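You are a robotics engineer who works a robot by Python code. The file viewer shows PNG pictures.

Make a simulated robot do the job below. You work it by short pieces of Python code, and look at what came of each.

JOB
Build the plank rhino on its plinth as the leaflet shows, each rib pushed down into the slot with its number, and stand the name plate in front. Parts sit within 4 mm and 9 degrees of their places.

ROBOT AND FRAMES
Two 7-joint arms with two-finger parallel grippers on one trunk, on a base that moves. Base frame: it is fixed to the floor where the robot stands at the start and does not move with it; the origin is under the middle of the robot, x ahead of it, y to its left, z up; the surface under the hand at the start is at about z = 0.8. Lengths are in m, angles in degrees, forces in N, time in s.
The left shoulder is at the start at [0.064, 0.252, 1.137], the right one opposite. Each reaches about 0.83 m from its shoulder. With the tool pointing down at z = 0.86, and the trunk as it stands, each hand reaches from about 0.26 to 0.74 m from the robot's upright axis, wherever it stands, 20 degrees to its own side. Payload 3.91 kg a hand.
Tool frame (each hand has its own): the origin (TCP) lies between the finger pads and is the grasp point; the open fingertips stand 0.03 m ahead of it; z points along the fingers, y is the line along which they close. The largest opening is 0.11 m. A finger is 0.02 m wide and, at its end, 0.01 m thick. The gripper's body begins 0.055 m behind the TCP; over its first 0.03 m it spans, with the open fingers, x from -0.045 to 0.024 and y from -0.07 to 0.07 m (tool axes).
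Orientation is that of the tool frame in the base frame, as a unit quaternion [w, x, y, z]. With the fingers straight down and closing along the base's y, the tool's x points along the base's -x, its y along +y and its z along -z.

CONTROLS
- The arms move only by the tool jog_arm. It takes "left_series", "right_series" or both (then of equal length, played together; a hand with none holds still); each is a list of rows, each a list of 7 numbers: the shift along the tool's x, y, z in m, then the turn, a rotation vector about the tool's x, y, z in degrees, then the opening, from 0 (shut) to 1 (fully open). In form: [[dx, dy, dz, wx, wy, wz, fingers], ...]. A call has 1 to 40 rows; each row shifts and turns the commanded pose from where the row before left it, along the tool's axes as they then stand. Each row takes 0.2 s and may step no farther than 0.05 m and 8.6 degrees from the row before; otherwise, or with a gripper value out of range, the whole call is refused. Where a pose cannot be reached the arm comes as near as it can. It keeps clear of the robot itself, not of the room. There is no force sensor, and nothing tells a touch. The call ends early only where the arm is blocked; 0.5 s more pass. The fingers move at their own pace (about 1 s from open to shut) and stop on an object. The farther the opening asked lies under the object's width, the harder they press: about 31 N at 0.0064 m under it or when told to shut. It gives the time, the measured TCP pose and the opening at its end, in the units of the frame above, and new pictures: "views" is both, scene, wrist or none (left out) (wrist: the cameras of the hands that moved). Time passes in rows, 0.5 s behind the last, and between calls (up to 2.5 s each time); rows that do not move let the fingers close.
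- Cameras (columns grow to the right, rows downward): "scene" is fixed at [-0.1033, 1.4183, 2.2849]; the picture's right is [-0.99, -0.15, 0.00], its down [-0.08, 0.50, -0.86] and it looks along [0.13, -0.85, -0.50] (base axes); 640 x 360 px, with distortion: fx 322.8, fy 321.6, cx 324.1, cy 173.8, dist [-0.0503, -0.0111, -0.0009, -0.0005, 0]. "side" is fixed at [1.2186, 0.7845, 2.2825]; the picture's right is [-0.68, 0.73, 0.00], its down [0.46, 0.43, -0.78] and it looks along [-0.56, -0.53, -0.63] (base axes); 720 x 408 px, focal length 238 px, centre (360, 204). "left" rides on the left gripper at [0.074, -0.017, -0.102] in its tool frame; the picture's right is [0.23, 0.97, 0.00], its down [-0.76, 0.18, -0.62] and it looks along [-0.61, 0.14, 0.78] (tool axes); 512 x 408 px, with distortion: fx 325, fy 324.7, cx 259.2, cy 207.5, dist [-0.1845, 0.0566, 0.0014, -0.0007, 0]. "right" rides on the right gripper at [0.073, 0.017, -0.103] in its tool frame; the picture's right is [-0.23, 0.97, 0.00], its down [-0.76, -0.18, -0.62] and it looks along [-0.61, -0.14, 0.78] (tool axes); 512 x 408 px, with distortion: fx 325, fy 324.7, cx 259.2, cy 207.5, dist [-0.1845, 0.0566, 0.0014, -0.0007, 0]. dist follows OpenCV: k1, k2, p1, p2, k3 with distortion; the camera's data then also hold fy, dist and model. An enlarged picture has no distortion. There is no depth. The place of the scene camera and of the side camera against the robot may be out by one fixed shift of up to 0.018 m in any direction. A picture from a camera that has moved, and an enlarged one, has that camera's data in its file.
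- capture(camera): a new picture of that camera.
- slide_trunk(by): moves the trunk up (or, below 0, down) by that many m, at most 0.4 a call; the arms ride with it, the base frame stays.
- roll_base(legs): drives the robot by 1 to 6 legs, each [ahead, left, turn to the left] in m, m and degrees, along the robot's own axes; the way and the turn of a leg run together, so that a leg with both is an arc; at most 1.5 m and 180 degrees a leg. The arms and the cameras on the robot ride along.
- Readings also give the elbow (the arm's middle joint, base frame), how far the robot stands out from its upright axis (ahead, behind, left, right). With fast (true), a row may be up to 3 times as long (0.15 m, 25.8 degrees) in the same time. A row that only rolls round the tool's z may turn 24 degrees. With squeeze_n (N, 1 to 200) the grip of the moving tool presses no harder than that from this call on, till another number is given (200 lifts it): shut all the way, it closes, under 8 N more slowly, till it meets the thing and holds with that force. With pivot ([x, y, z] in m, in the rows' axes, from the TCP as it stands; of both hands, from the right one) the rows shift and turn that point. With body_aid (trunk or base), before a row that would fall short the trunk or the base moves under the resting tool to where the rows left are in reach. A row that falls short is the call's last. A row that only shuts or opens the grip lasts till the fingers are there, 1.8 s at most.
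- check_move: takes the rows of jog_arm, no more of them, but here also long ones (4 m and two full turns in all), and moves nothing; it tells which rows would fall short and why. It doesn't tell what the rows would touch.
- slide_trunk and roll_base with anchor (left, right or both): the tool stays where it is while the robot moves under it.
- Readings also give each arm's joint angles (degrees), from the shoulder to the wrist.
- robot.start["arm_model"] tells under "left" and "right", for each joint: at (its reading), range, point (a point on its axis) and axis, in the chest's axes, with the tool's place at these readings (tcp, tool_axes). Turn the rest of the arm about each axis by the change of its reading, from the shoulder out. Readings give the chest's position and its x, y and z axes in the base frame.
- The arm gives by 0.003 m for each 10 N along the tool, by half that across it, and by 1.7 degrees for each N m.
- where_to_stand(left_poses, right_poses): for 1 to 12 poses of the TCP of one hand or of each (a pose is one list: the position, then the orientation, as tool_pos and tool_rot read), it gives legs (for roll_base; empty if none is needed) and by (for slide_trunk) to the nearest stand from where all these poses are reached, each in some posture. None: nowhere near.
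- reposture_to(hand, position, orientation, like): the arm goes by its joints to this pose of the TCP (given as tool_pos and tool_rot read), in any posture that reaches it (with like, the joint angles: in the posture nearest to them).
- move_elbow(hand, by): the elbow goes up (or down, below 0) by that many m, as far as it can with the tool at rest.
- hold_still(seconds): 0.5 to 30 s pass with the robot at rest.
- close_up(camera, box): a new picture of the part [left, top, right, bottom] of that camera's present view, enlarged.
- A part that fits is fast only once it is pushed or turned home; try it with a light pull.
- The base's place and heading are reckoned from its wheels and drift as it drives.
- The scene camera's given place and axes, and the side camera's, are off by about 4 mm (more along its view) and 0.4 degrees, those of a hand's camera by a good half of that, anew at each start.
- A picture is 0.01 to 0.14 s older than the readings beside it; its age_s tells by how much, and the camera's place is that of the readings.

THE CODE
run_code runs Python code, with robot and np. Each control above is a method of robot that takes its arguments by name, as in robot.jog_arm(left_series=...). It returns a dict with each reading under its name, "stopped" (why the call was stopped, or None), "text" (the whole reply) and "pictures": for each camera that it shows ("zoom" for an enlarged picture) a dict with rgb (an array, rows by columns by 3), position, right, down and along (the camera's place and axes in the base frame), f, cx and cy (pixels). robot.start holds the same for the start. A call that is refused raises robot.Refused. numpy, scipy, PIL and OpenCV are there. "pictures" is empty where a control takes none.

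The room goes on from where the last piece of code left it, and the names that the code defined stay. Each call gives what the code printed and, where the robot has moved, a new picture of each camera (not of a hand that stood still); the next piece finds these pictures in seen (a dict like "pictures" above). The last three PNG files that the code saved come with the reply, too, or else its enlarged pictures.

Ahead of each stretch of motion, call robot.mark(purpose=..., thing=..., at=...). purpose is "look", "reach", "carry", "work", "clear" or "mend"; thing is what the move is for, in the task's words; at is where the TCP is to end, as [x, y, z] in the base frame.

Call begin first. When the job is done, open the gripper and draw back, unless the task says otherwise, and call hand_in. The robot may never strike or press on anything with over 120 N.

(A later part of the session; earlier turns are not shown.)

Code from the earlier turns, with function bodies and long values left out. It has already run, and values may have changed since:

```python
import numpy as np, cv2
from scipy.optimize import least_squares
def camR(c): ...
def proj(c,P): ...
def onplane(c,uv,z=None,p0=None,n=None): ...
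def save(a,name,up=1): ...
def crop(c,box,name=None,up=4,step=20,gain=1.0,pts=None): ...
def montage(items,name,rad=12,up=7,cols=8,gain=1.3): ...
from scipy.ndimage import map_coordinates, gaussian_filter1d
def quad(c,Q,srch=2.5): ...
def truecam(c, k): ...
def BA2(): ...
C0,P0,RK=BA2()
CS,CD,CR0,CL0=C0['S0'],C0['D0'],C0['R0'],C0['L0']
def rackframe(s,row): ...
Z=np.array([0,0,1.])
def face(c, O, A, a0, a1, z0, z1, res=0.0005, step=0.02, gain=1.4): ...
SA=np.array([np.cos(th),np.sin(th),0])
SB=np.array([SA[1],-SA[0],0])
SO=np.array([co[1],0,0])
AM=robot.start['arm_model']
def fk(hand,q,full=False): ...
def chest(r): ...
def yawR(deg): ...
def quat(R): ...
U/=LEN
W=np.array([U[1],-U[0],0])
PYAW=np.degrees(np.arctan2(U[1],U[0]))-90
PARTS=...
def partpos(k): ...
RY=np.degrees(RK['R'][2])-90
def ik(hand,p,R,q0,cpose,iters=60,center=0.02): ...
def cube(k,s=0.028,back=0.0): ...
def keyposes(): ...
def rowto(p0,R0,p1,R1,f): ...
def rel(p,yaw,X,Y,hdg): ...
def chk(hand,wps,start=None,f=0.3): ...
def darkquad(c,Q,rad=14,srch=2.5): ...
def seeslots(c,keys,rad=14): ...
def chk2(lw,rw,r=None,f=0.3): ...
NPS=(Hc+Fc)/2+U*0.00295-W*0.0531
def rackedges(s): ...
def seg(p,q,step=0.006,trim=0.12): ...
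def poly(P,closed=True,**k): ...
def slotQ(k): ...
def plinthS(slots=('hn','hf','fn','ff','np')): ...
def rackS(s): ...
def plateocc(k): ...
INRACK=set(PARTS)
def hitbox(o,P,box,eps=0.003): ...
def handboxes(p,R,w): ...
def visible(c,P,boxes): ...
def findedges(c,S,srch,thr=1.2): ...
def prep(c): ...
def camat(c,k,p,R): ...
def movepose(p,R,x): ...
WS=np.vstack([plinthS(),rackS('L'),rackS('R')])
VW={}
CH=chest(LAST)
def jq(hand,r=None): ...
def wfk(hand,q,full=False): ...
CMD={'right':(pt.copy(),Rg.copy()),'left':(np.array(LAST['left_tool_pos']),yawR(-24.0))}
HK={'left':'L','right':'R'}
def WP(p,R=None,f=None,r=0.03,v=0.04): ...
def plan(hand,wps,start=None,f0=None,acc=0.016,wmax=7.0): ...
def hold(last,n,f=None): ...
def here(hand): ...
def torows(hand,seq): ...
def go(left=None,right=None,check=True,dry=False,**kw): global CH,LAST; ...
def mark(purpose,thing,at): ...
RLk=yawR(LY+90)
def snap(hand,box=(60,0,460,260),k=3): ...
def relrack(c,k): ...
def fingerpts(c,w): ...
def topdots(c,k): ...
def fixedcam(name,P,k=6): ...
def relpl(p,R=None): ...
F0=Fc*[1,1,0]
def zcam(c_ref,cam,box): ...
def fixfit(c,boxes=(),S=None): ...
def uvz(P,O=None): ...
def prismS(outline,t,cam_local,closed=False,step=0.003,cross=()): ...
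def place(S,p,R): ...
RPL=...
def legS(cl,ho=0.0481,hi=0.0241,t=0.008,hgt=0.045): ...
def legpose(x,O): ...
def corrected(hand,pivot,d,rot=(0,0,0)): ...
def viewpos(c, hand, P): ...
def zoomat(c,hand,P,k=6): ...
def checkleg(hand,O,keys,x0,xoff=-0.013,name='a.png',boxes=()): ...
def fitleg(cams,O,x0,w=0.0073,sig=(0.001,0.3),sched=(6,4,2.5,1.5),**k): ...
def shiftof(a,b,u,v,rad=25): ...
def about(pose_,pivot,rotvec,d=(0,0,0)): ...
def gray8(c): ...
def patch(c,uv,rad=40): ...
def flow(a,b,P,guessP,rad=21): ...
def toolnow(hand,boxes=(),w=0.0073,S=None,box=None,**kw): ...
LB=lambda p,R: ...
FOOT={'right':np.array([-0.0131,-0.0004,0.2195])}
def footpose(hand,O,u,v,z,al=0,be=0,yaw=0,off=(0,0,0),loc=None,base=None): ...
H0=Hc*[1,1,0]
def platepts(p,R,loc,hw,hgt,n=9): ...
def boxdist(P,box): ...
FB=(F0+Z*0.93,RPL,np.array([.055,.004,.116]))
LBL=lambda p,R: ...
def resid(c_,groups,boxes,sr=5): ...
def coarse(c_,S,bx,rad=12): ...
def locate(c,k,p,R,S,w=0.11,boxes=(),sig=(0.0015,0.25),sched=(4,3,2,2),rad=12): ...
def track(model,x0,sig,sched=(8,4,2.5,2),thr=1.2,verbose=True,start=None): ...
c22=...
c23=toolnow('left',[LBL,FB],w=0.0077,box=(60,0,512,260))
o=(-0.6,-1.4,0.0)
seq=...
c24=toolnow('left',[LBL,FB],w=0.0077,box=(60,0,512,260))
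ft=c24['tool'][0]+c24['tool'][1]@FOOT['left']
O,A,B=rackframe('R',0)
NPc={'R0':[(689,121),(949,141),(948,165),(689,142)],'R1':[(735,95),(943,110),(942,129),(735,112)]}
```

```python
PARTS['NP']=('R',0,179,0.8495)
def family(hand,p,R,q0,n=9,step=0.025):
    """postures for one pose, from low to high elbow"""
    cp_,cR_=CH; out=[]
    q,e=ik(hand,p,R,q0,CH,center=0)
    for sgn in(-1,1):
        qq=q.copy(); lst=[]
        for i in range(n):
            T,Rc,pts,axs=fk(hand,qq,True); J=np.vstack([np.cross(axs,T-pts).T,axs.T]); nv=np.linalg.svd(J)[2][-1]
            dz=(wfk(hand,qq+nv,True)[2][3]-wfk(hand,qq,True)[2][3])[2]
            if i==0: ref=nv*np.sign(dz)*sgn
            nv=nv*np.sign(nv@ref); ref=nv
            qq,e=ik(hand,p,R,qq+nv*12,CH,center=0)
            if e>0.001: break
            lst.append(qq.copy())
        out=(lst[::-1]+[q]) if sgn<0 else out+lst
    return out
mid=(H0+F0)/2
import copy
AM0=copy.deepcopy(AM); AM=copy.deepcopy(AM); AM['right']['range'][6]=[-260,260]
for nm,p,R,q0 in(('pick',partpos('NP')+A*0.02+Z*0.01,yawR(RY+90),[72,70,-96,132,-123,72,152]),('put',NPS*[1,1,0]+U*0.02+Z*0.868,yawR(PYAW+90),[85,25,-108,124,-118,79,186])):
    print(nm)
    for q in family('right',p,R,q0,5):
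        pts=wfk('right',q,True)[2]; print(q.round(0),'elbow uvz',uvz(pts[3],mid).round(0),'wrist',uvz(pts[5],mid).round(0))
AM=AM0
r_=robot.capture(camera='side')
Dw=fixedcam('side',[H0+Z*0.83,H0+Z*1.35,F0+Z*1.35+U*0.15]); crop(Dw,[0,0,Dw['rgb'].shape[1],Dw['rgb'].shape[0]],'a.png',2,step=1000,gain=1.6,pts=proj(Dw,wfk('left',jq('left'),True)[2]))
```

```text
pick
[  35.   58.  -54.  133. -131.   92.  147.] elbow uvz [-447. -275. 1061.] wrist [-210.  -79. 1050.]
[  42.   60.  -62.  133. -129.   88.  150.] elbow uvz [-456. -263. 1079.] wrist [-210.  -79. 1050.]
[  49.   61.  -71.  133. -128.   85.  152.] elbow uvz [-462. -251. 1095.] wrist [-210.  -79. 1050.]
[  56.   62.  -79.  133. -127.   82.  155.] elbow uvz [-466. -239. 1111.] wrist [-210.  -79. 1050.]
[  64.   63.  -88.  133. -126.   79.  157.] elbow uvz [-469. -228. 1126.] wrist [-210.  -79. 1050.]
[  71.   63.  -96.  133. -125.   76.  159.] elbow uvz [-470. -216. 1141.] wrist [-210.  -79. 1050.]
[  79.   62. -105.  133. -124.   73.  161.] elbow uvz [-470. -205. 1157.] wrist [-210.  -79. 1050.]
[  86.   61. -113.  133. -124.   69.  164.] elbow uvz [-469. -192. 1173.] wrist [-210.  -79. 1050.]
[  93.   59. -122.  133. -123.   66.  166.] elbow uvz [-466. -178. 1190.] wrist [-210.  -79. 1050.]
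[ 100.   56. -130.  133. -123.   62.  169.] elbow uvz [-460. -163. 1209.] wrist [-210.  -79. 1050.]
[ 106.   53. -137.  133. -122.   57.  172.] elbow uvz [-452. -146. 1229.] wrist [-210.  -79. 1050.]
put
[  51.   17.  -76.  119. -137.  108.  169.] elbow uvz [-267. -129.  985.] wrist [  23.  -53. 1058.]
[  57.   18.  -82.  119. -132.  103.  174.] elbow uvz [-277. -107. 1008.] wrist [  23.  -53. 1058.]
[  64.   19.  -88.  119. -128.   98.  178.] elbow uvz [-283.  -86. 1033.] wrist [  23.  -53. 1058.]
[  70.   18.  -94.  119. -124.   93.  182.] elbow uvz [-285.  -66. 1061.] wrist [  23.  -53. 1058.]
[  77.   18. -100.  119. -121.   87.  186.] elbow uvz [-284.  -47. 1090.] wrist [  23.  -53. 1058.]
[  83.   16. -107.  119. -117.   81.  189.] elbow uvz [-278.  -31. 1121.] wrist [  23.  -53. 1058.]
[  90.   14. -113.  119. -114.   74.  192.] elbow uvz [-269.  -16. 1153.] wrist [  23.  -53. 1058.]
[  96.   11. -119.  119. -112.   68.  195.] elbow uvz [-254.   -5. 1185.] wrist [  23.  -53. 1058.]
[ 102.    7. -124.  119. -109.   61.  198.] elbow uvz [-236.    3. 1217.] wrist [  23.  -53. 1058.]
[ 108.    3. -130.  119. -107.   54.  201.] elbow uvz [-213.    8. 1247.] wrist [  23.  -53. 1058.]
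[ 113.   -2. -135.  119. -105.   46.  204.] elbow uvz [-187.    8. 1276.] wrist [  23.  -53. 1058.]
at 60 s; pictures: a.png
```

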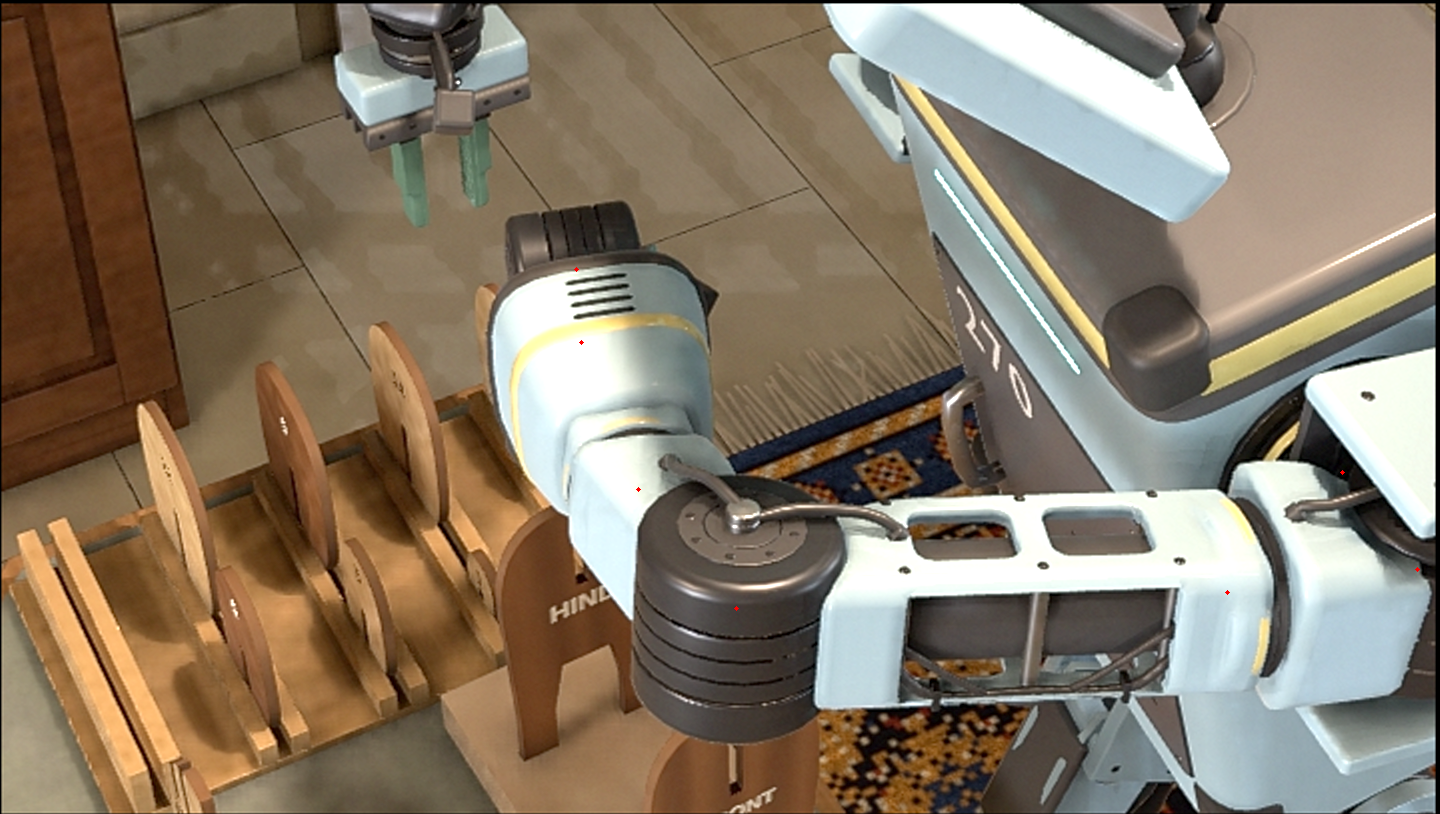

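```python
SYAW=np.degrees(np.arctan2(SA[1],SA[0]))-90
SF=SO+SB*0.004+SA*0.0045   # spine mid-plane at its front-leg slot, z=0
gS=SF-SA*0.0346+Z*0.925; RS=yawR(SYAW-90)
mark('clear','HIND leg plate',gS+Z*0.09)
r=go(left=hold(here('left'),1,0.03))
p0_=CMD['left'][0]
ls=plan('left',[WP(p0_+Z*0.10,r=0.04),WP(gS*[1,1,0]-SB*0.08+Z*1.12,yawR(SYAW-65),r=0.06),WP(gS+Z*0.085,RS)])
r=go(left=ls)
O,A,B=rackframe('R',0); RNP=yawR(RY+90)
for da,db,z in((0.02,0.0,1.10),(0.0,0.03,1.12),(-0.06,0.03,1.12)):
    pt=partpos('NP')*[1,1,0]+A*da+B*db+Z*z
    q1,e=ik('right',pt,RNP,[125,70,-110,130,90,-90,0],CH,center=0); q0=jq('right'); print(q0,q1.round(0),e)
    for t in np.linspace(0,1,9):
        p,R,pts=wfk('right',q0+(q1-q0)*t,True); print('   ',uvz(p,mid).round(0),'tip',uvz(p+R@[0,0,.03],mid).round(0))
```

```text
left t=60.1 rows=1 pos [ 0.4489 -0.1057  1.0262] err mm [-0.9 -1.   1.2] deg [ 0.11 -0.02  0.09] w 0.0306 q [109, -8, -99, 93, -84, 80, -71]
CHECK: left hand would fall short: row 15, 16, 17, 18, 19 (row 15: joint 7 at its end (1 is at the shoulder); short by 0.026 m and 4.0 degrees; another posture of the arm reaches the last pose; with body_aid the robot looks for a place from which the rows are in reach)
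Traceback (most recent call last):
  File "code71", line 9, in <module>
    r=go(left=ls)
  File "code36", line 49, in go
    if 'short' in t: print('CHECK:',t); raise RuntimeError('not in reach')
                                        ^^^^^^^^^^^^^^^^^^^^^^^^^^^^^^^^^^
RuntimeError: not in reach
at 60 s; pictures: scene, left, side
```

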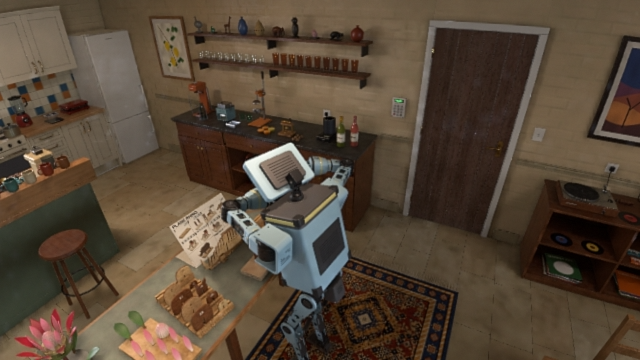

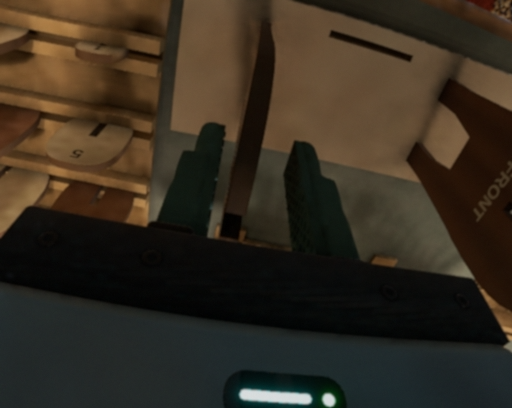

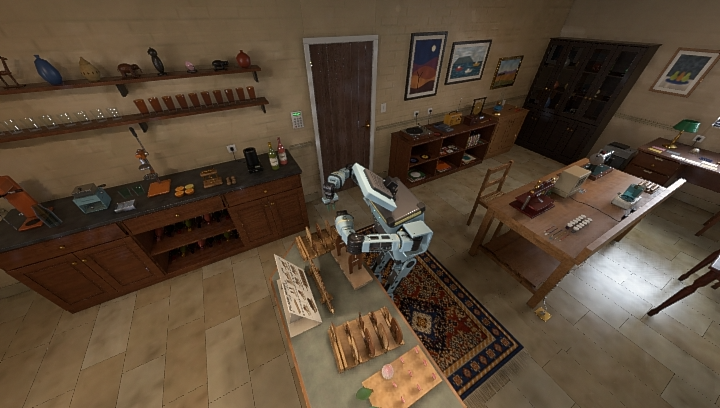

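```python
OL,AL,BL_=rackframe('L',1)
pre8=partpos('8')+AL*0.017+Z*0.075
mark('clear','HIND leg plate',pre8)
p0_=CMD['left'][0]
ls=plan('left',[WP(p0_+Z*0.105,r=0.04),WP(F0+W*0.10+U*0.12+Z*1.135,yawR(PYAW+35),r=0.12),WP(pre8+Z*0.04-AL*0.03,RLk,r=0.04),WP(pre8)])
r=go(left=ls)
O,A,B=rackframe('R',0); RNP=yawR(RY+90)
for da,db,z in((0.02,0.0,1.10),(0.0,0.03,1.14),(-0.08,0.03,1.14)):
    pt=partpos('NP')*[1,1,0]+A*da+B*db+Z*z
    q1,e=ik('right',pt,RNP,[125,70,-110,130,90,-90,0],CH,center=0); q0=jq('right'); print(q0,q1.round(0),e)
    for t in np.linspace(0,1,9):
        p,R,pts=wfk('right',q0+(q1-q0)*t,True); print('   ',uvz(p,mid).round(0),'tip',uvz(p+R@[0,0,.03],mid).round(0))
HB=(H0+Z*0.927,RPL,np.array([.054,.004,.112]))
D25=fixfit(fixedcam('side',[H0+Z*0.83,H0+Z*1.06,F0+Z*0.83,F0+Z*1.06]),[FB,HB]); S25=fixedcam('scene',[H0+Z*0.83,H0+Z*1.06,F0+Z*0.83,F0+Z*1.06])
save(np.hstack([face(D25,O_+U*0.004,W,-0.08,0.08,0.80,1.07,res=0.0003,step=0.01,gain=2) for O_ in(F0,H0)]),'b.png')
save(np.hstack([np.clip(D25['rgb'][:357,150:600]*1.5,0,255).astype(np.uint8),np.clip(S25['rgb'][:357,100:540]*1.3,0,255).astype(np.uint8)]),'a.png',2)
```

```text
left t=65.4 rows=24 pos [0.7352 0.515  1.0263] err mm [-1.8  1.3 -1.7] deg [-0.22  0.13  0.06] w 0.0306 q [110, 95, -100, 107, -91, 87, -80]
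[ 123.2   83.8 -103.4  128.   -83.9   94.   -52.3] [ 125.   65. -103.  138.  106.  -89.  -24.] 0.03406301645845981
    [-348.  -44. 1090.] tip [-348.  -44. 1060.]
    [-231.  -29. 1122.] tip [-215.  -27. 1097.]
    [-149.  -11. 1194.] tip [-123.   -6. 1179.]
    [-119.   28. 1266.] tip [ -91.   38. 1262.]
    [-129.   80. 1295.] tip [-106.   98. 1296.]
    [-156.  117. 1265.] tip [-139.  142. 1261.]
    [-179.  109. 1194.] tip [-169.  132. 1179.]
    [-195.   42. 1126.] tip [-189.   56. 1100.]
    [-212.  -61. 1103.] tip [-212.  -64. 1073.]
[ 123.2   83.8 -103.4  128.   -83.9   94.   -52.3] [ 131.   67. -102.  136.  108.  -92.  -28.] 4.2985882335438935e-07
    [-348.  -44. 1090.] tip [-348.  -44. 1060.]
    [-232.  -26. 1128.] tip [-216.  -24. 1102.]
    [-154.   -5. 1207.] tip [-128.    0. 1193.]
    [-129.   34. 1286.] tip [-101.   45. 1283.]
    [-146.   85. 1322.] tip [-123.  105. 1324.]
    [-178.  122. 1299.] tip [-163.  148. 1296.]
    [-204.  116. 1232.] tip [-195.  141. 1218.]
    [-218.   53. 1165.] tip [-214.   68. 1140.]
    [-231.  -49. 1140.] tip [-231.  -49. 1110.]
[ 123.2   83.8 -103.4  128.   -83.9   94.   -52.3] [ 133.   79. -104.  131.  105.  -98.  -44.] 1.9525487289061374e-07
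    [-348.  -44. 1090.] tip [-348.  -44. 1060.]
    [-241.  -22. 1128.] tip [-225.  -19. 1103.]
    [-176.    8. 1210.] tip [-151.   16. 1197.]
    [-172.   53. 1291.] tip [-146.   68. 1290.]
    [-215.  103. 1327.] tip [-197.  127. 1331.]
    [-271.  134. 1301.] tip [-262.  163. 1299.]
    [-308.  120. 1231.] tip [-306.  146. 1217.]
    [-316.   51. 1164.] tip [-316.   67. 1138.]
    [-311.  -52. 1140.] tip [-311.  -52. 1110.]
  edges [110] of [111] rms 0.20
  picture shift [-0.0952  0.1941] [0.1613 0.1472]
at 65 s; pictures: scene, left, side, b.png, a.png
```

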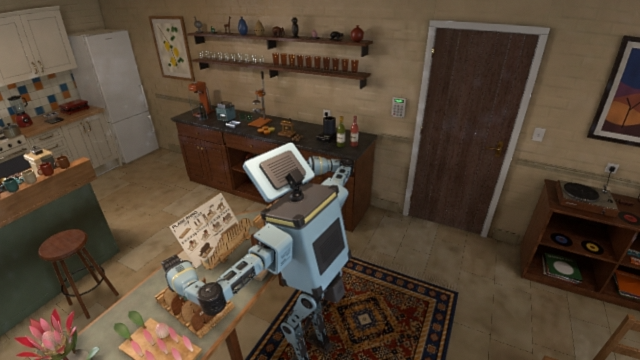

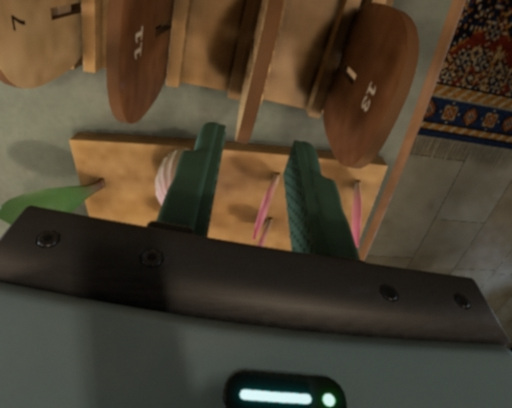

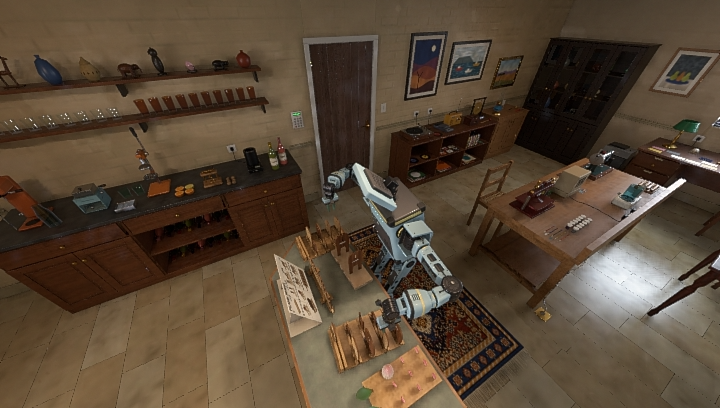

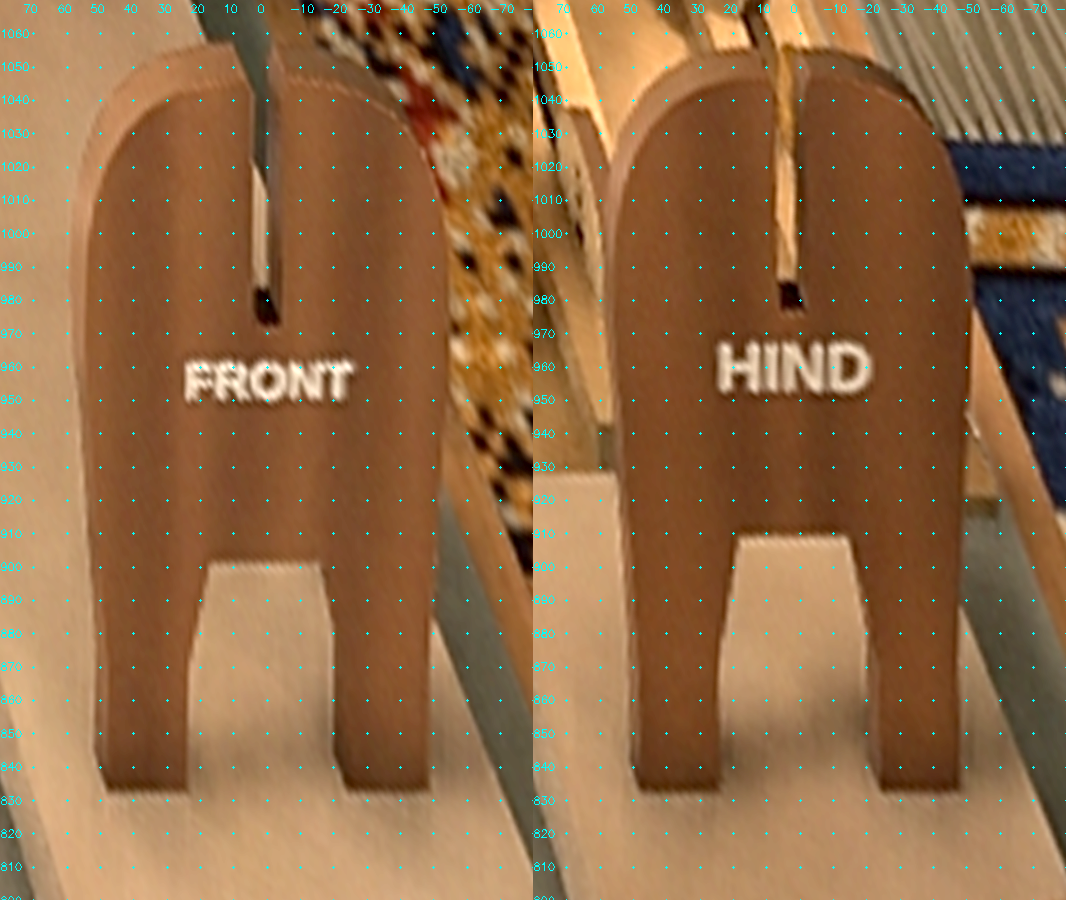

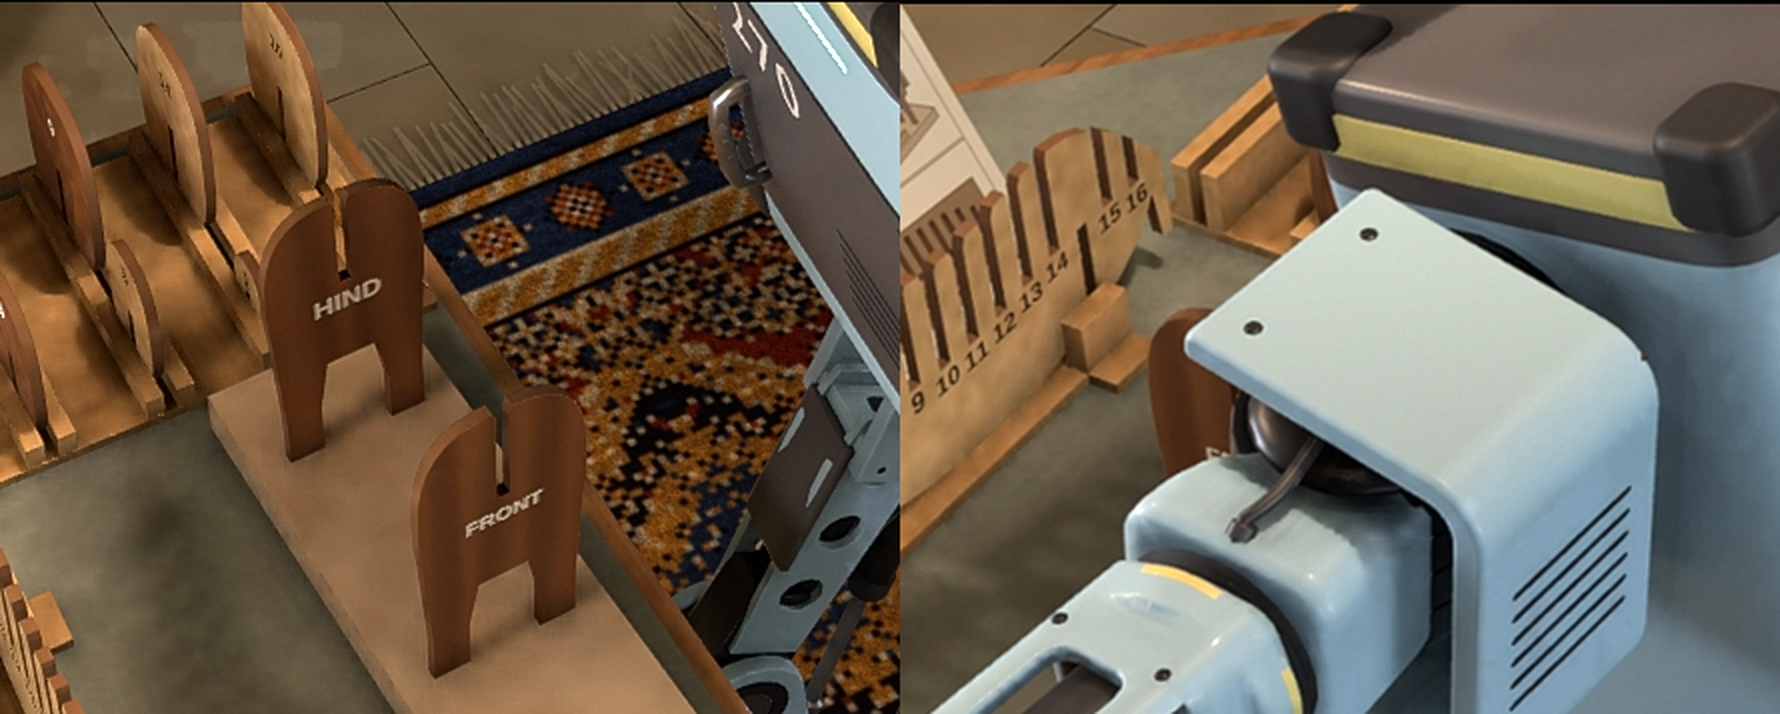

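```python
O,A,B=rackframe('R',0)
gN=partpos('NP')*[1,1,0]+A*0.020+Z*0.859
pt=gN*[1,1,0]+B*0.02-A*0.01+Z*1.11
q1,e=ik('right',pt,RNP,[125,66,-102,136,100,-88,-25],CH,center=0); print(q1.round(0),e)
qg,e=ik('right',gN,RNP,[71,63,-96,133,55,-76,-21],CH,center=0); print(qg.round(0),e)
assert e<0.001
mark('reach','name plate',gN)
r=robot.reposture_to(hand='right',position=[float(v) for v in pt],orientation=quat(RNP),like=[float(v) for v in q1]); LAST=r; CH=chest(r)
CMD['right']=(pt.copy(),RNP.copy()); print(r['text'])
MR7=snap('right',(60,0,460,260)); c26=locate(MR7,'R',*truecam(MR7,'R')['tool'],WS,w=0.03,boxes=[FB,HB]); print(c26['tool'][0]-pt)
crop(c26,[0,0,c26['rgb'].shape[1],c26['rgb'].shape[0]],'a.png',1,step=100,gain=1.4,pts=c26['found'])
```

```text
[ 126.   67. -101.  140.  103.  -90.  -24.] 1.2588752960441242e-08
[ 71.  63. -96. 133.  55. -76. -21.] 1.1676720418192509e-07
t: 70.9
left_tool_pos: [0.7348, 0.5147, 1.0267]
left_tool_rot: [-0.002, -0.535, 0.845, -0.002]
left_grip_width: 0.0306
left_joint angles: [110.0, 95.5, -99.9, 107.0, -91.2, 87.2, -79.6]
left_elbow: [0.469, 0.6679, 1.232]
right_tool_pos: [0.3684, -0.2149, 1.1105]
right_tool_rot: [-0.001, -0.591, 0.807, -0.001]
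right_grip_width: 0.0303
right_joint angles: [125.6, 66.9, -100.1, 140.2, 103.7, -90.4, -24.0]
right_elbow: [0.1461, -0.4247, 1.2905]
trunk travel left (down, up): [-0.49, 0.024]
robot x, y, heading: [0.2101, 0.1438, -23.9]
stands out: [0.385, 0.28, 0.643, 0.611]
chest position: [0.2139, 0.1411, 1.2416]
chest axes: [[0.8889, -0.3978, -0.2271], [0.4085, 0.9128, 0.0001], [0.2073, -0.0928, 0.9739]]
  edges [119] of [120] rms 0.42
  coarse [0. 1.] shift mm [-1.12 -0.56  0.99] turn deg [ 0.02 -0.06  0.02] sd [0.58 0.75 0.51] [0.14 0.12 0.05]
[-0.0016 -0.0006  0.0008]
at 71 s; pictures: scene, right, side, a.png
```

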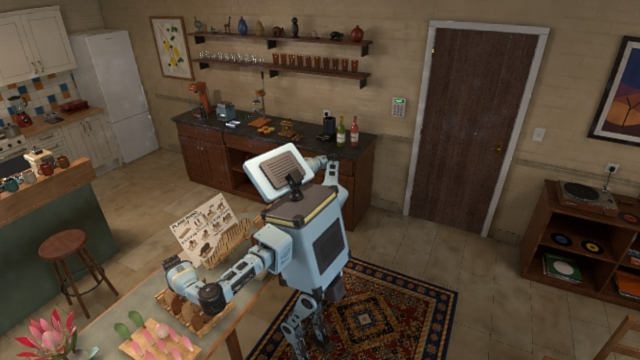

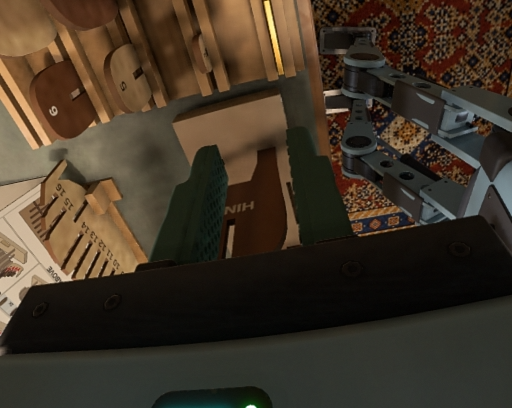

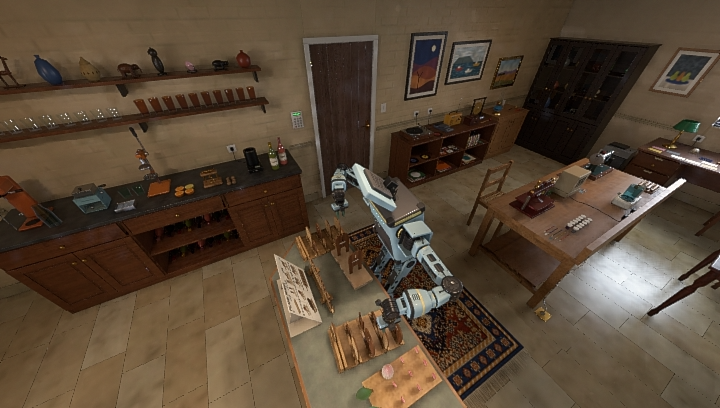

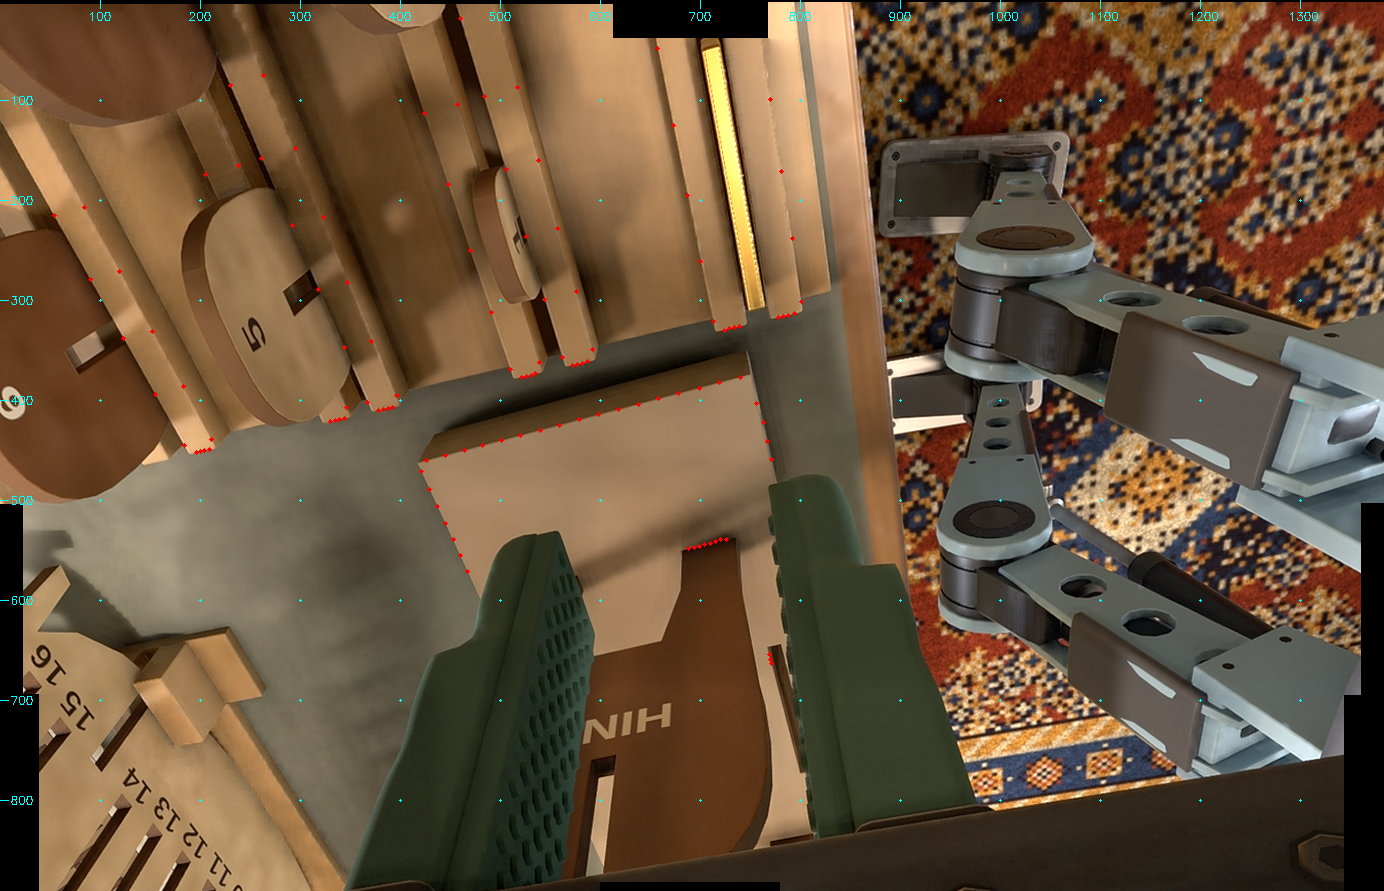

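```python
Qn=quad(c26,[(702,47),(721,46),(766,307),(749,310)],3); Pn=onplane(c26,Qn,z=0.8495)
print([((p-O)@np.c_[A,B]*1e3).round(1).tolist() for p in Pn])
def boxpts(c0,hs,n=3):
    return np.array([np.array(c0)+np.array(hs)*[a,b,d] for a in np.linspace(-1,1,n) for b in np.linspace(-1,1,2*n+1) for d in np.linspace(-1,1,n)])
def handcloud(k,w):
    P=[boxpts([0,0,-0.077],[0.024,max(0.058,w/2+0.016),0.022],5),boxpts([-0.034,0,-0.076],[0.011,0.022,0.022]),cube(k,0.022,0.001)]
    P+=[np.array([[0.037*np.cos(a),0.037*np.sin(a),z] for a in np.linspace(0,6.28,16) for z in(-0.105,-0.13,-0.16)])]
    return np.vstack(P)
def armclear(hand,q,boxes,w=0.02,shift=0):
    p,R,pts=wfk(hand,q,True); out={}
    hc=p+handcloud(HK[hand],w)@R.T
    wr,el=pts[5],pts[3]; d=(el-wr)/np.linalg.norm(el-wr)
    sp=[(wr,0.048)]+[(wr+d*s,r_) for s,r_ in((0.04,0.045),(0.07,0.062),(0.09,0.064),(0.11,0.064),(0.14,0.058),(0.17,0.05),(0.22,0.045),(0.27,0.05))]+[(el,0.068)]
    for n,b in boxes.items():
        out[n]=(round(1e3*boxdist(hc,b)),round(1e3*min(boxdist(c_[None],b)-r_ for c_,r_ in sp)))
    return out
def simulate(hand,seq):
    q=jq(hand); Q=[]
    for p,R,f in seq: q,e=ik(hand,p,R,q,CH,center=0); Q.append(q)
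    return Q
bN=np.mean((Pn-O)@B); aN=np.mean((Pn-O)@A); print(aN,bN)
gN=O+A*(aN+0.020)+B*bN*0.6+Z*0.859+np.array([0.0013,0.0005,-0.0005])
rs=plan('right',[WP(gN+Z*0.12,f=0.022,r=0.05),WP(gN+Z*0.03,r=0),WP(gN,v=0.015)])
Q=simulate('right',rs); obs={'HIND':HB,'FRONT':FB,'10':plateocc('10'),'14':plateocc('14')}
print(Q[-1].round(0),armclear('right',Q[-1],obs))
r=go(right=rs)
print(armclear('right',jq('right'),obs))
```

```text
[[139.2, 2.9], [139.1, -2.7], [217.4, -2.9], [217.4, 2.8]]
0.17827592975820003 1.9823578628969042e-05
[  93.   59. -121.  133.   57.  -66.  -14.] {'HIND': (69, 68), 'FRONT': (253, 251), '10': (7, 72), '14': (61, 100)}
right t=73.2 rows=10 pos [ 0.3547 -0.2018  0.8585] err mm [ 1.3 -1.5  0. ] deg [0.09 0.07 0.07] w 0.0214 q [93, 59, -121, 133, 57, -66, -14]
{'HIND': (70, 69), 'FRONT': (255, 252), '10': (7, 72), '14': (60, 98)}
at 73 s; pictures: scene, right, side
```

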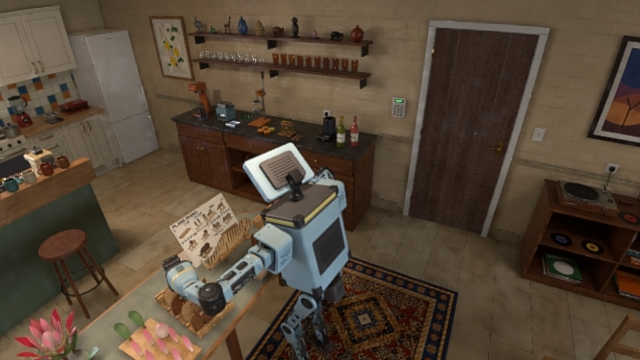

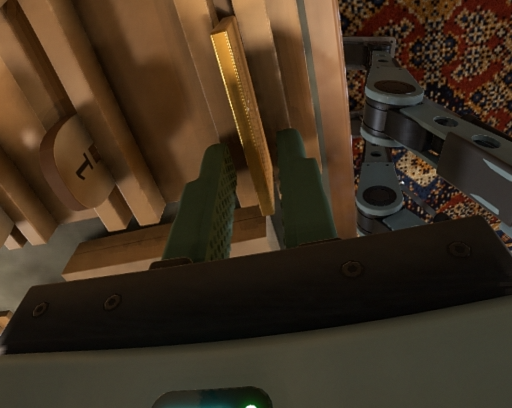

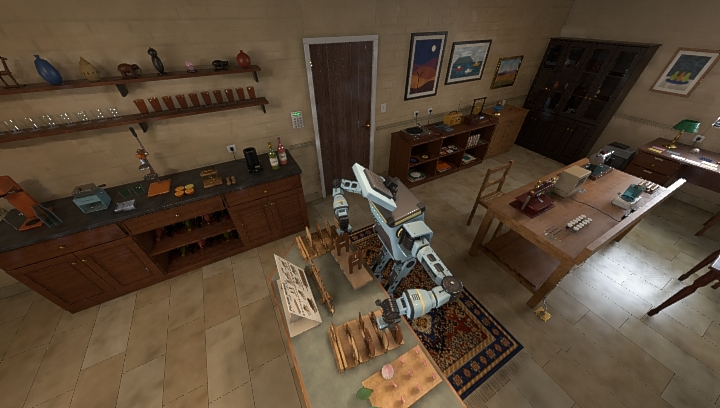

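```python
MR8=snap('right',(60,0,460,260)); c27=locate(MR8,'R',*truecam(MR8,'R')['tool'],WS,w=0.0214,boxes=[FB,HB],rad=20); relrack(c27,'NP')
crop(c27,[200,0,1000,890],'a.png',1,step=100,gain=1.6,pts=np.vstack([c27['found'],proj(c27,[O+A*a+B*b+Z*0.8495 for a in(0.139,0.2175) for b in(-.003,.003)])]))
# depth of the name plate's slot, from its floor edge in the first picture
for uv in((1588,261),(1480,256.5)): print(onplane(VW['R0'],uv,p0=NPS+W*0.00327,n=W)[0][2])
FOOT['right']=np.array([0.020,0,0.0525]); RNPp=yawR(PYAW+90); N0=NPS*[1,1,0]
hov=footpose('right',N0,0,0,0.8325+0.008,base=RNPp,be=-4)
g=CMD['right'][0].copy()
wps=[WP(g+Z*0.03,v=0.015,r=0),WP(g*[1,1,0]+Z*1.135,r=0.06),WP(hov[0]*[1,1,0]+Z*1.135,hov[1],r=0.04),WP(hov[0]+Z*0.06,r=0),WP(hov[0],v=0.02)]
rs=plan('right',wps,f0=0.0); Q=simulate('right',rs+[footpose('right',N0,0,0,0.8145,base=RNPp)])
for i in range(0,len(Q)):
    pp=(rs+[rs[-1]])[i]; print(i,uvz(pp[0],mid).round(0),Q[i].round(0),armclear('right',Q[i],{'HIND':HB,'FRONT':FB},0.006),round(1e3*boxdist(platepts(pp[0],pp[1],FOOT['right'],0.04,0.044),HB)))
go(right=rs,dry=True)
```

```text
edges [32] of [33] rms 0.44
  coarse [3. 7.] shift mm [-0.29 -1.3  -0.34] turn deg [-0.07  0.14  0.06] sd [0.17 0.34 0.29] [0.19 0.13 0.1 ]
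NP tool a 197.8 b 1.85 z 0.8581 tool z axis in A,B deg [-0.14 -0.21] yaw 0.22
0.8128304162203308
0.8137951587986498
0 [-209.  -77.  866.] [  94.   59. -121.  134.   58.  -67.  -14.] {'HIND': (69, 69), 'FRONT': (253, 251)} 96
1 [-209.  -77.  881.] [  96.   60. -120.  135.   60.  -68.  -14.] {'HIND': (69, 72), 'FRONT': (253, 252)} 96
2 [-209.  -77.  897.] [  98.   61. -119.  137.   62.  -70.  -15.] {'HIND': (69, 77), 'FRONT': (253, 253)} 96
3 [-209.  -77.  927.] [ 102.   63. -118.  140.   67.  -73.  -15.] {'HIND': (69, 91), 'FRONT': (253, 259)} 96
4 [-209.  -77.  966.] [ 107.   65. -115.  143.   74.  -76.  -17.] {'HIND': (69, 116), 'FRONT': (253, 270)} 96
5 [-209.  -77. 1005.] [ 111.   65. -109.  143.   84.  -80.  -19.] {'HIND': (72, 146), 'FRONT': (254, 286)} 96
6 [-209.  -77. 1044.] [ 115.   66. -104.  143.   92.  -85.  -20.] {'HIND': (92, 179), 'FRONT': (260, 306)} 96
7 [-209.  -77. 1083.] [119.  66. -99. 143. 100. -89. -21.] {'HIND': (121, 214), 'FRONT': (270, 328)} 96
8 [-195.  -76. 1119.] [124.  64. -95. 144. 106. -91. -17.] {'HIND': (145, 241), 'FRONT': (271, 339)} 87
9 [-160.  -73. 1134.] [126.  56. -93. 143. 109. -89. -10.] {'HIND': (151, 245), 'FRONT': (249, 326)} 64
10 [-122.  -70. 1135.] [126.  47. -93. 142. 109. -87.  -4.] {'HIND': (150, 240), 'FRONT': (219, 302)} 46
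11 [ -83.  -66. 1135.] [126.  38. -92. 140. 109. -84.   2.] {'HIND': (151, 235), 'FRONT': (191, 280)} 45
12 [ -44.  -63. 1135.] [126.  30. -92. 136. 108. -83.   7.] {'HIND': (153, 232), 'FRONT': (168, 261)} 44
13 [  -5.  -59. 1134.] [126.  22. -92. 133. 107. -81.  11.] {'HIND': (161, 232), 'FRONT': (150, 245)} 49
14 [  22.  -57. 1108.] [124.  16. -95. 131. 103. -79.  14.] {'HIND': (151, 212), 'FRONT': (118, 213)} 53
15 [  23.  -57. 1069.] [ 121.   15. -100.  131.   96.  -76.   16.] {'HIND': (122, 179), 'FRONT': (80, 175)} 51
16 [  23.  -57. 1030.] [ 117.   13. -105.  131.   89.  -74.   18.] {'HIND': (93, 144), 'FRONT': (43, 138)} 51
17 [ 23. -57. 991.] [ 113.   12. -110.  131.   82.  -72.   20.] {'HIND': (59, 110), 'FRONT': (20, 102)} 51
18 [ 23. -57. 959.] [ 110.   11. -113.  129.   77.  -70.   21.] {'HIND': (38, 83), 'FRONT': (20, 75)} 51
19 [ 23. -57. 939.] [ 108.   10. -116.  128.   74.  -69.   22.] {'HIND': (31, 65), 'FRONT': (20, 58)} 51
20 [ 23. -57. 920.] [ 105.   10. -118.  126.   71.  -68.   22.] {'HIND': (28, 48), 'FRONT': (20, 44)} 51
21 [ 23. -57. 901.] [ 103.    9. -120.  125.   68.  -67.   23.] {'HIND': (28, 32), 'FRONT': (20, 32)} 51
22 [ 23. -57. 893.] [ 102.    9. -121.  124.   67.  -67.   23.] {'HIND': (28, 26), 'FRONT': (20, 28)} 51
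23 [ 23. -57. 893.] [ 100.    9. -122.  119.   70.  -64.   17.] {'HIND': (20, 5), 'FRONT': (20, 18)} 51
23 right hand would fall short: row 6, 7, 8 (row 6: joint 4 at its end (1 is at the shoulder); short by 0.02 m and 0.0 degrees; another posture of the arm reaches the last pose; with body_aid the robot looks for a place from which the rows are in reach)
at 73 s; pictures: scene, side, a.png
```

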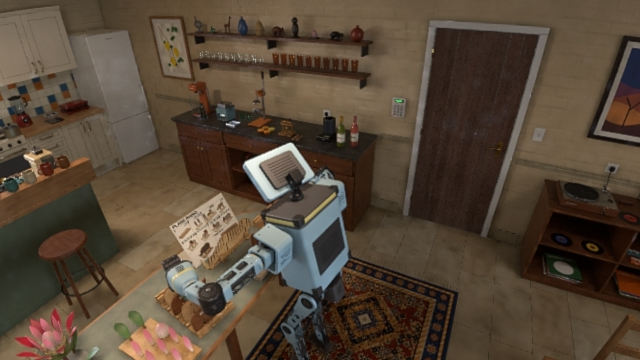

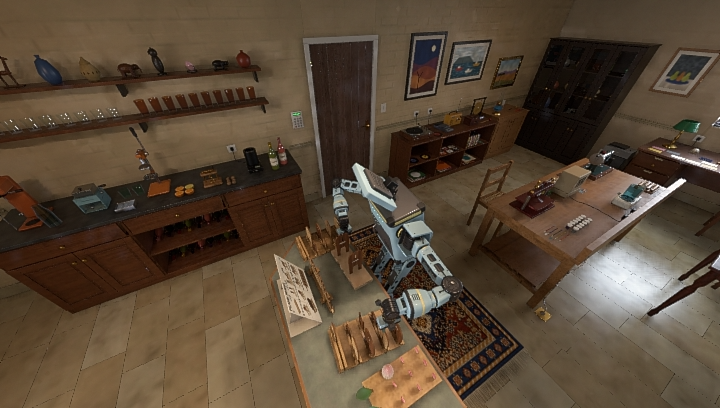

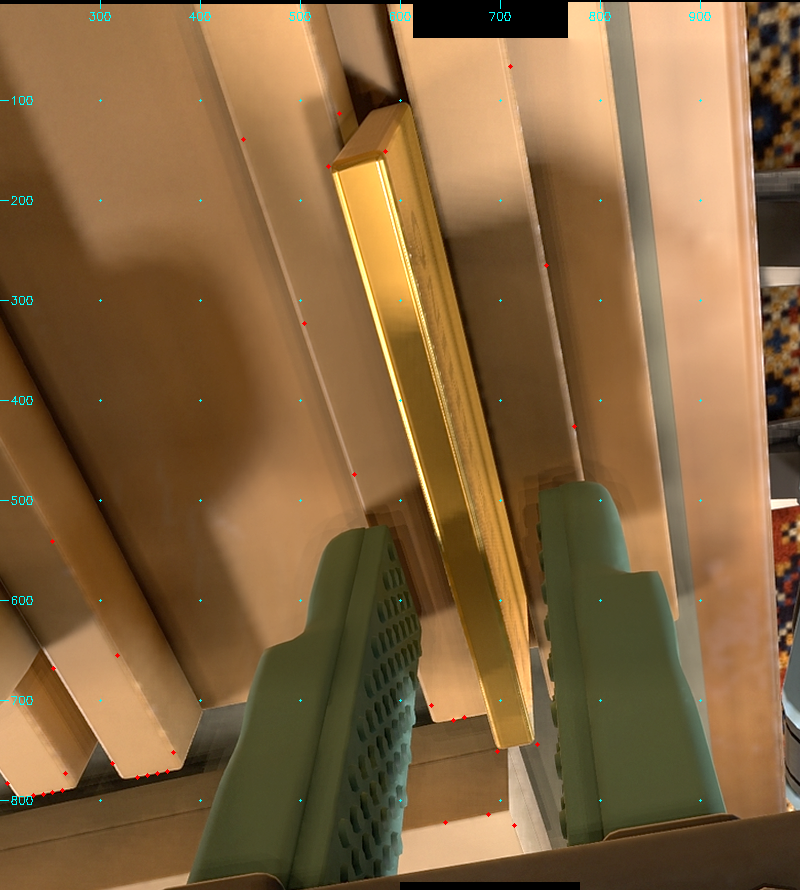

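```python
p0_,R0_,f_=here('right')
r=go(right=[(p0_-B*0.0015,R0_,f_),(p0_-B*0.0015,R0_,0.0)]+[(p0_-B*0.0015,R0_,0.0)]*2)
g=CMD['right'][0].copy()
FOOT['right']=np.array([0.0195,0,0.0521])
hov=footpose('right',N0,0,1.0,0.8325+0.008,base=RNPp,be=-4)
wps=[WP(g+Z*0.03,v=0.015,r=0),WP(g*[1,1,0]+Z*0.95,r=0.03),WP(g*[1,1,0]+B*0.035+Z*1.125,r=0.07),WP(hov[0]*[1,1,0]+Z*1.13,hov[1],r=0.04),WP(hov[0]+Z*0.06,r=0),WP(hov[0],v=0.02)]
rs=plan('right',wps); print(min(boxdist(platepts(p,R,FOOT['right'],0.04,0.044),HB) for p,R,f in rs))
Q=simulate('right',rs); print(np.min([armclear('right',q,{'HIND':HB})['HIND'] for q in Q],0),np.min([armclear('right',q,{'F':FB})['F'] for q in Q],0))
mark('carry','name plate',hov[0]-Z*0.026)
r=go(right=rs); INRACK.discard('NP')
r=robot.move_elbow(hand='right',by=0.04); LAST=r; CH=chest(r); print(r['text'])
q=jq('right'); print(armclear('right',q,{'HIND':HB,'FRONT':FB},0.006))
Q=simulate('right',[footpose('right',N0,0,0,0.8145,base=RNPp)]); print(Q[0].round(0),armclear('right',Q[0],{'HIND':HB,'FRONT':FB},0.006))
```

```text
right t=74.2 rows=4 pos [ 0.3523 -0.2001  0.8586] err mm [ 0.3 -0.3  0.1] deg [ 0.09  0.07 -0.  ] w 0.0051 q [93, 59, -121, 133, 57, -66, -14]
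0.03598664117087164
[27 28] [21 28]
right t=79.2 rows=23 pos [0.4375 0.0161 0.8915] err mm [ 0.9 -1.2 -1. ] deg [ 0.04 -0.09  0.04] w 0.0051 q [103, 8, -122, 124, 67, -65, 23]
t: 80.2
left_tool_pos: [0.735, 0.5145, 1.0265]
left_tool_rot: [-0.002, -0.535, 0.845, -0.001]
left_grip_width: 0.0306
left_joint angles: [110.6, 95.4, -100.8, 106.9, -91.3, 87.1, -79.6]
left_elbow: [0.4676, 0.6659, 1.2331]
right_tool_pos: [0.4374, 0.016, 0.8916]
right_tool_rot: [0.022, -0.604, 0.796, -0.028]
right_grip_width: 0.0051
right_joint angles: [111.4, 2.8, -128.4, 123.8, 70.0, -55.8, 27.2]
right_elbow: [0.4321, -0.2257, 1.2683]
trunk travel left (down, up): [-0.49, 0.024]
robot x, y, heading: [0.2101, 0.1438, -23.9]
stands out: [0.424, 0.28, 0.643, 0.325]
chest position: [0.2129, 0.1413, 1.2416]
chest axes: [[0.8897, -0.3981, -0.2236], [0.4085, 0.9128, 0.0002], [0.2041, -0.0915, 0.9747]]
{'HIND': (25, 39), 'FRONT': (22, 29)}
[ 108.    2. -130.  119.   73.  -53.   22.] {'HIND': (19, 21), 'FRONT': (21, 19)}
at 80 s; pictures: scene, right, side
```

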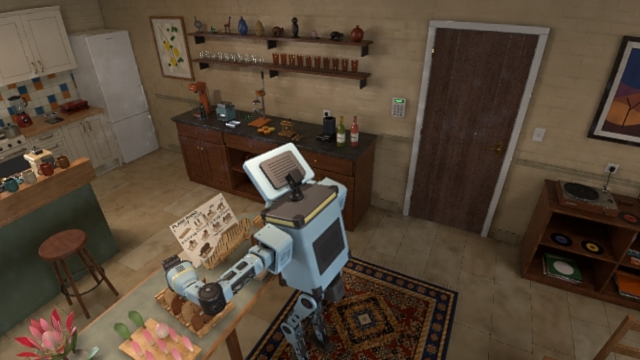

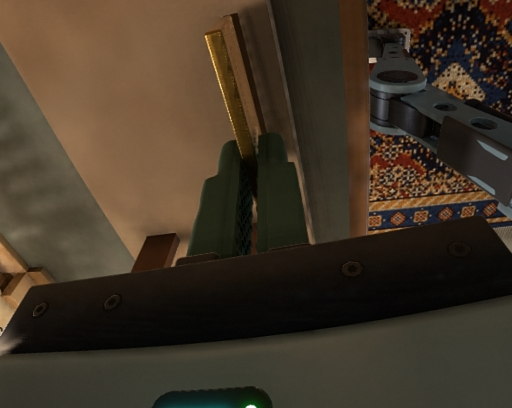

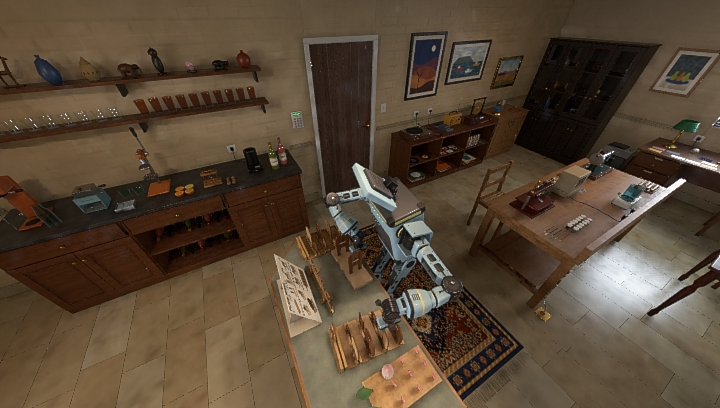

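```python
NB=lambda p,R:(p+R@(FOOT['right']-[0,0,0.022]),R,np.array([0.041,0.0033,0.0225]))
c28=toolnow('right',[NB,FB,HB],w=0.0051,S=plinthS(),box=(0,0,400,260),rad=20)
pt_,Rt=c28['tool']; ft=pt_+Rt@FOOT['right']; print('foot',uvz(ft,N0).round(2))
Zn=zcam(c28,'right',[175,0,285,88])
cor=lambda p,R,L=0.0395,hh=0.0435:[p+R@(FOOT['right']+[a,b,-z]) for a in(-L,L) for b in(-.003,.003) for z in(0,hh)]
crop(Zn,[100,20,400,400],'a.png',3,step=50,gain=2,pts=proj(Zn,cor(pt_,Rt)+list(slotQ('np'))))
crop(c28,[300,0,1300,900],'b.png',1,step=100,gain=2,pts=c28['found'])
D28=fixfit(fixedcam('side',[N0+Z*0.83,N0+Z*1.0]),[FB,HB]); u,v=proj(D28,NPS); crop(D28,[u-90,v-150,u+70,v+70],'c.png',5,step=50,gain=2,pts=proj(D28,cor(pt_,Rt)))
```

```text
edges [62] of [62] rms 0.20
  coarse [-5.  5.] shift mm [-0.66 -0.19 -0.54] turn deg [0.07 0.34 0.13] sd [0.15 0.13 0.46] [0.07 0.19 0.06]
 tool u -71.07 v -55.45 z 0.8927 | z-axis toward U 0.07 W 3.81, yaw 57.30  seen-cmd uvz [-1.28  0.28  0.2 ]
foot [ -1.21   1.16 840.66]
  edges [107] of [110] rms 0.26
  picture shift [-0.1641  0.1595] [0.1648 0.1489]
at 80 s; pictures: a.png, b.png, c.png
```

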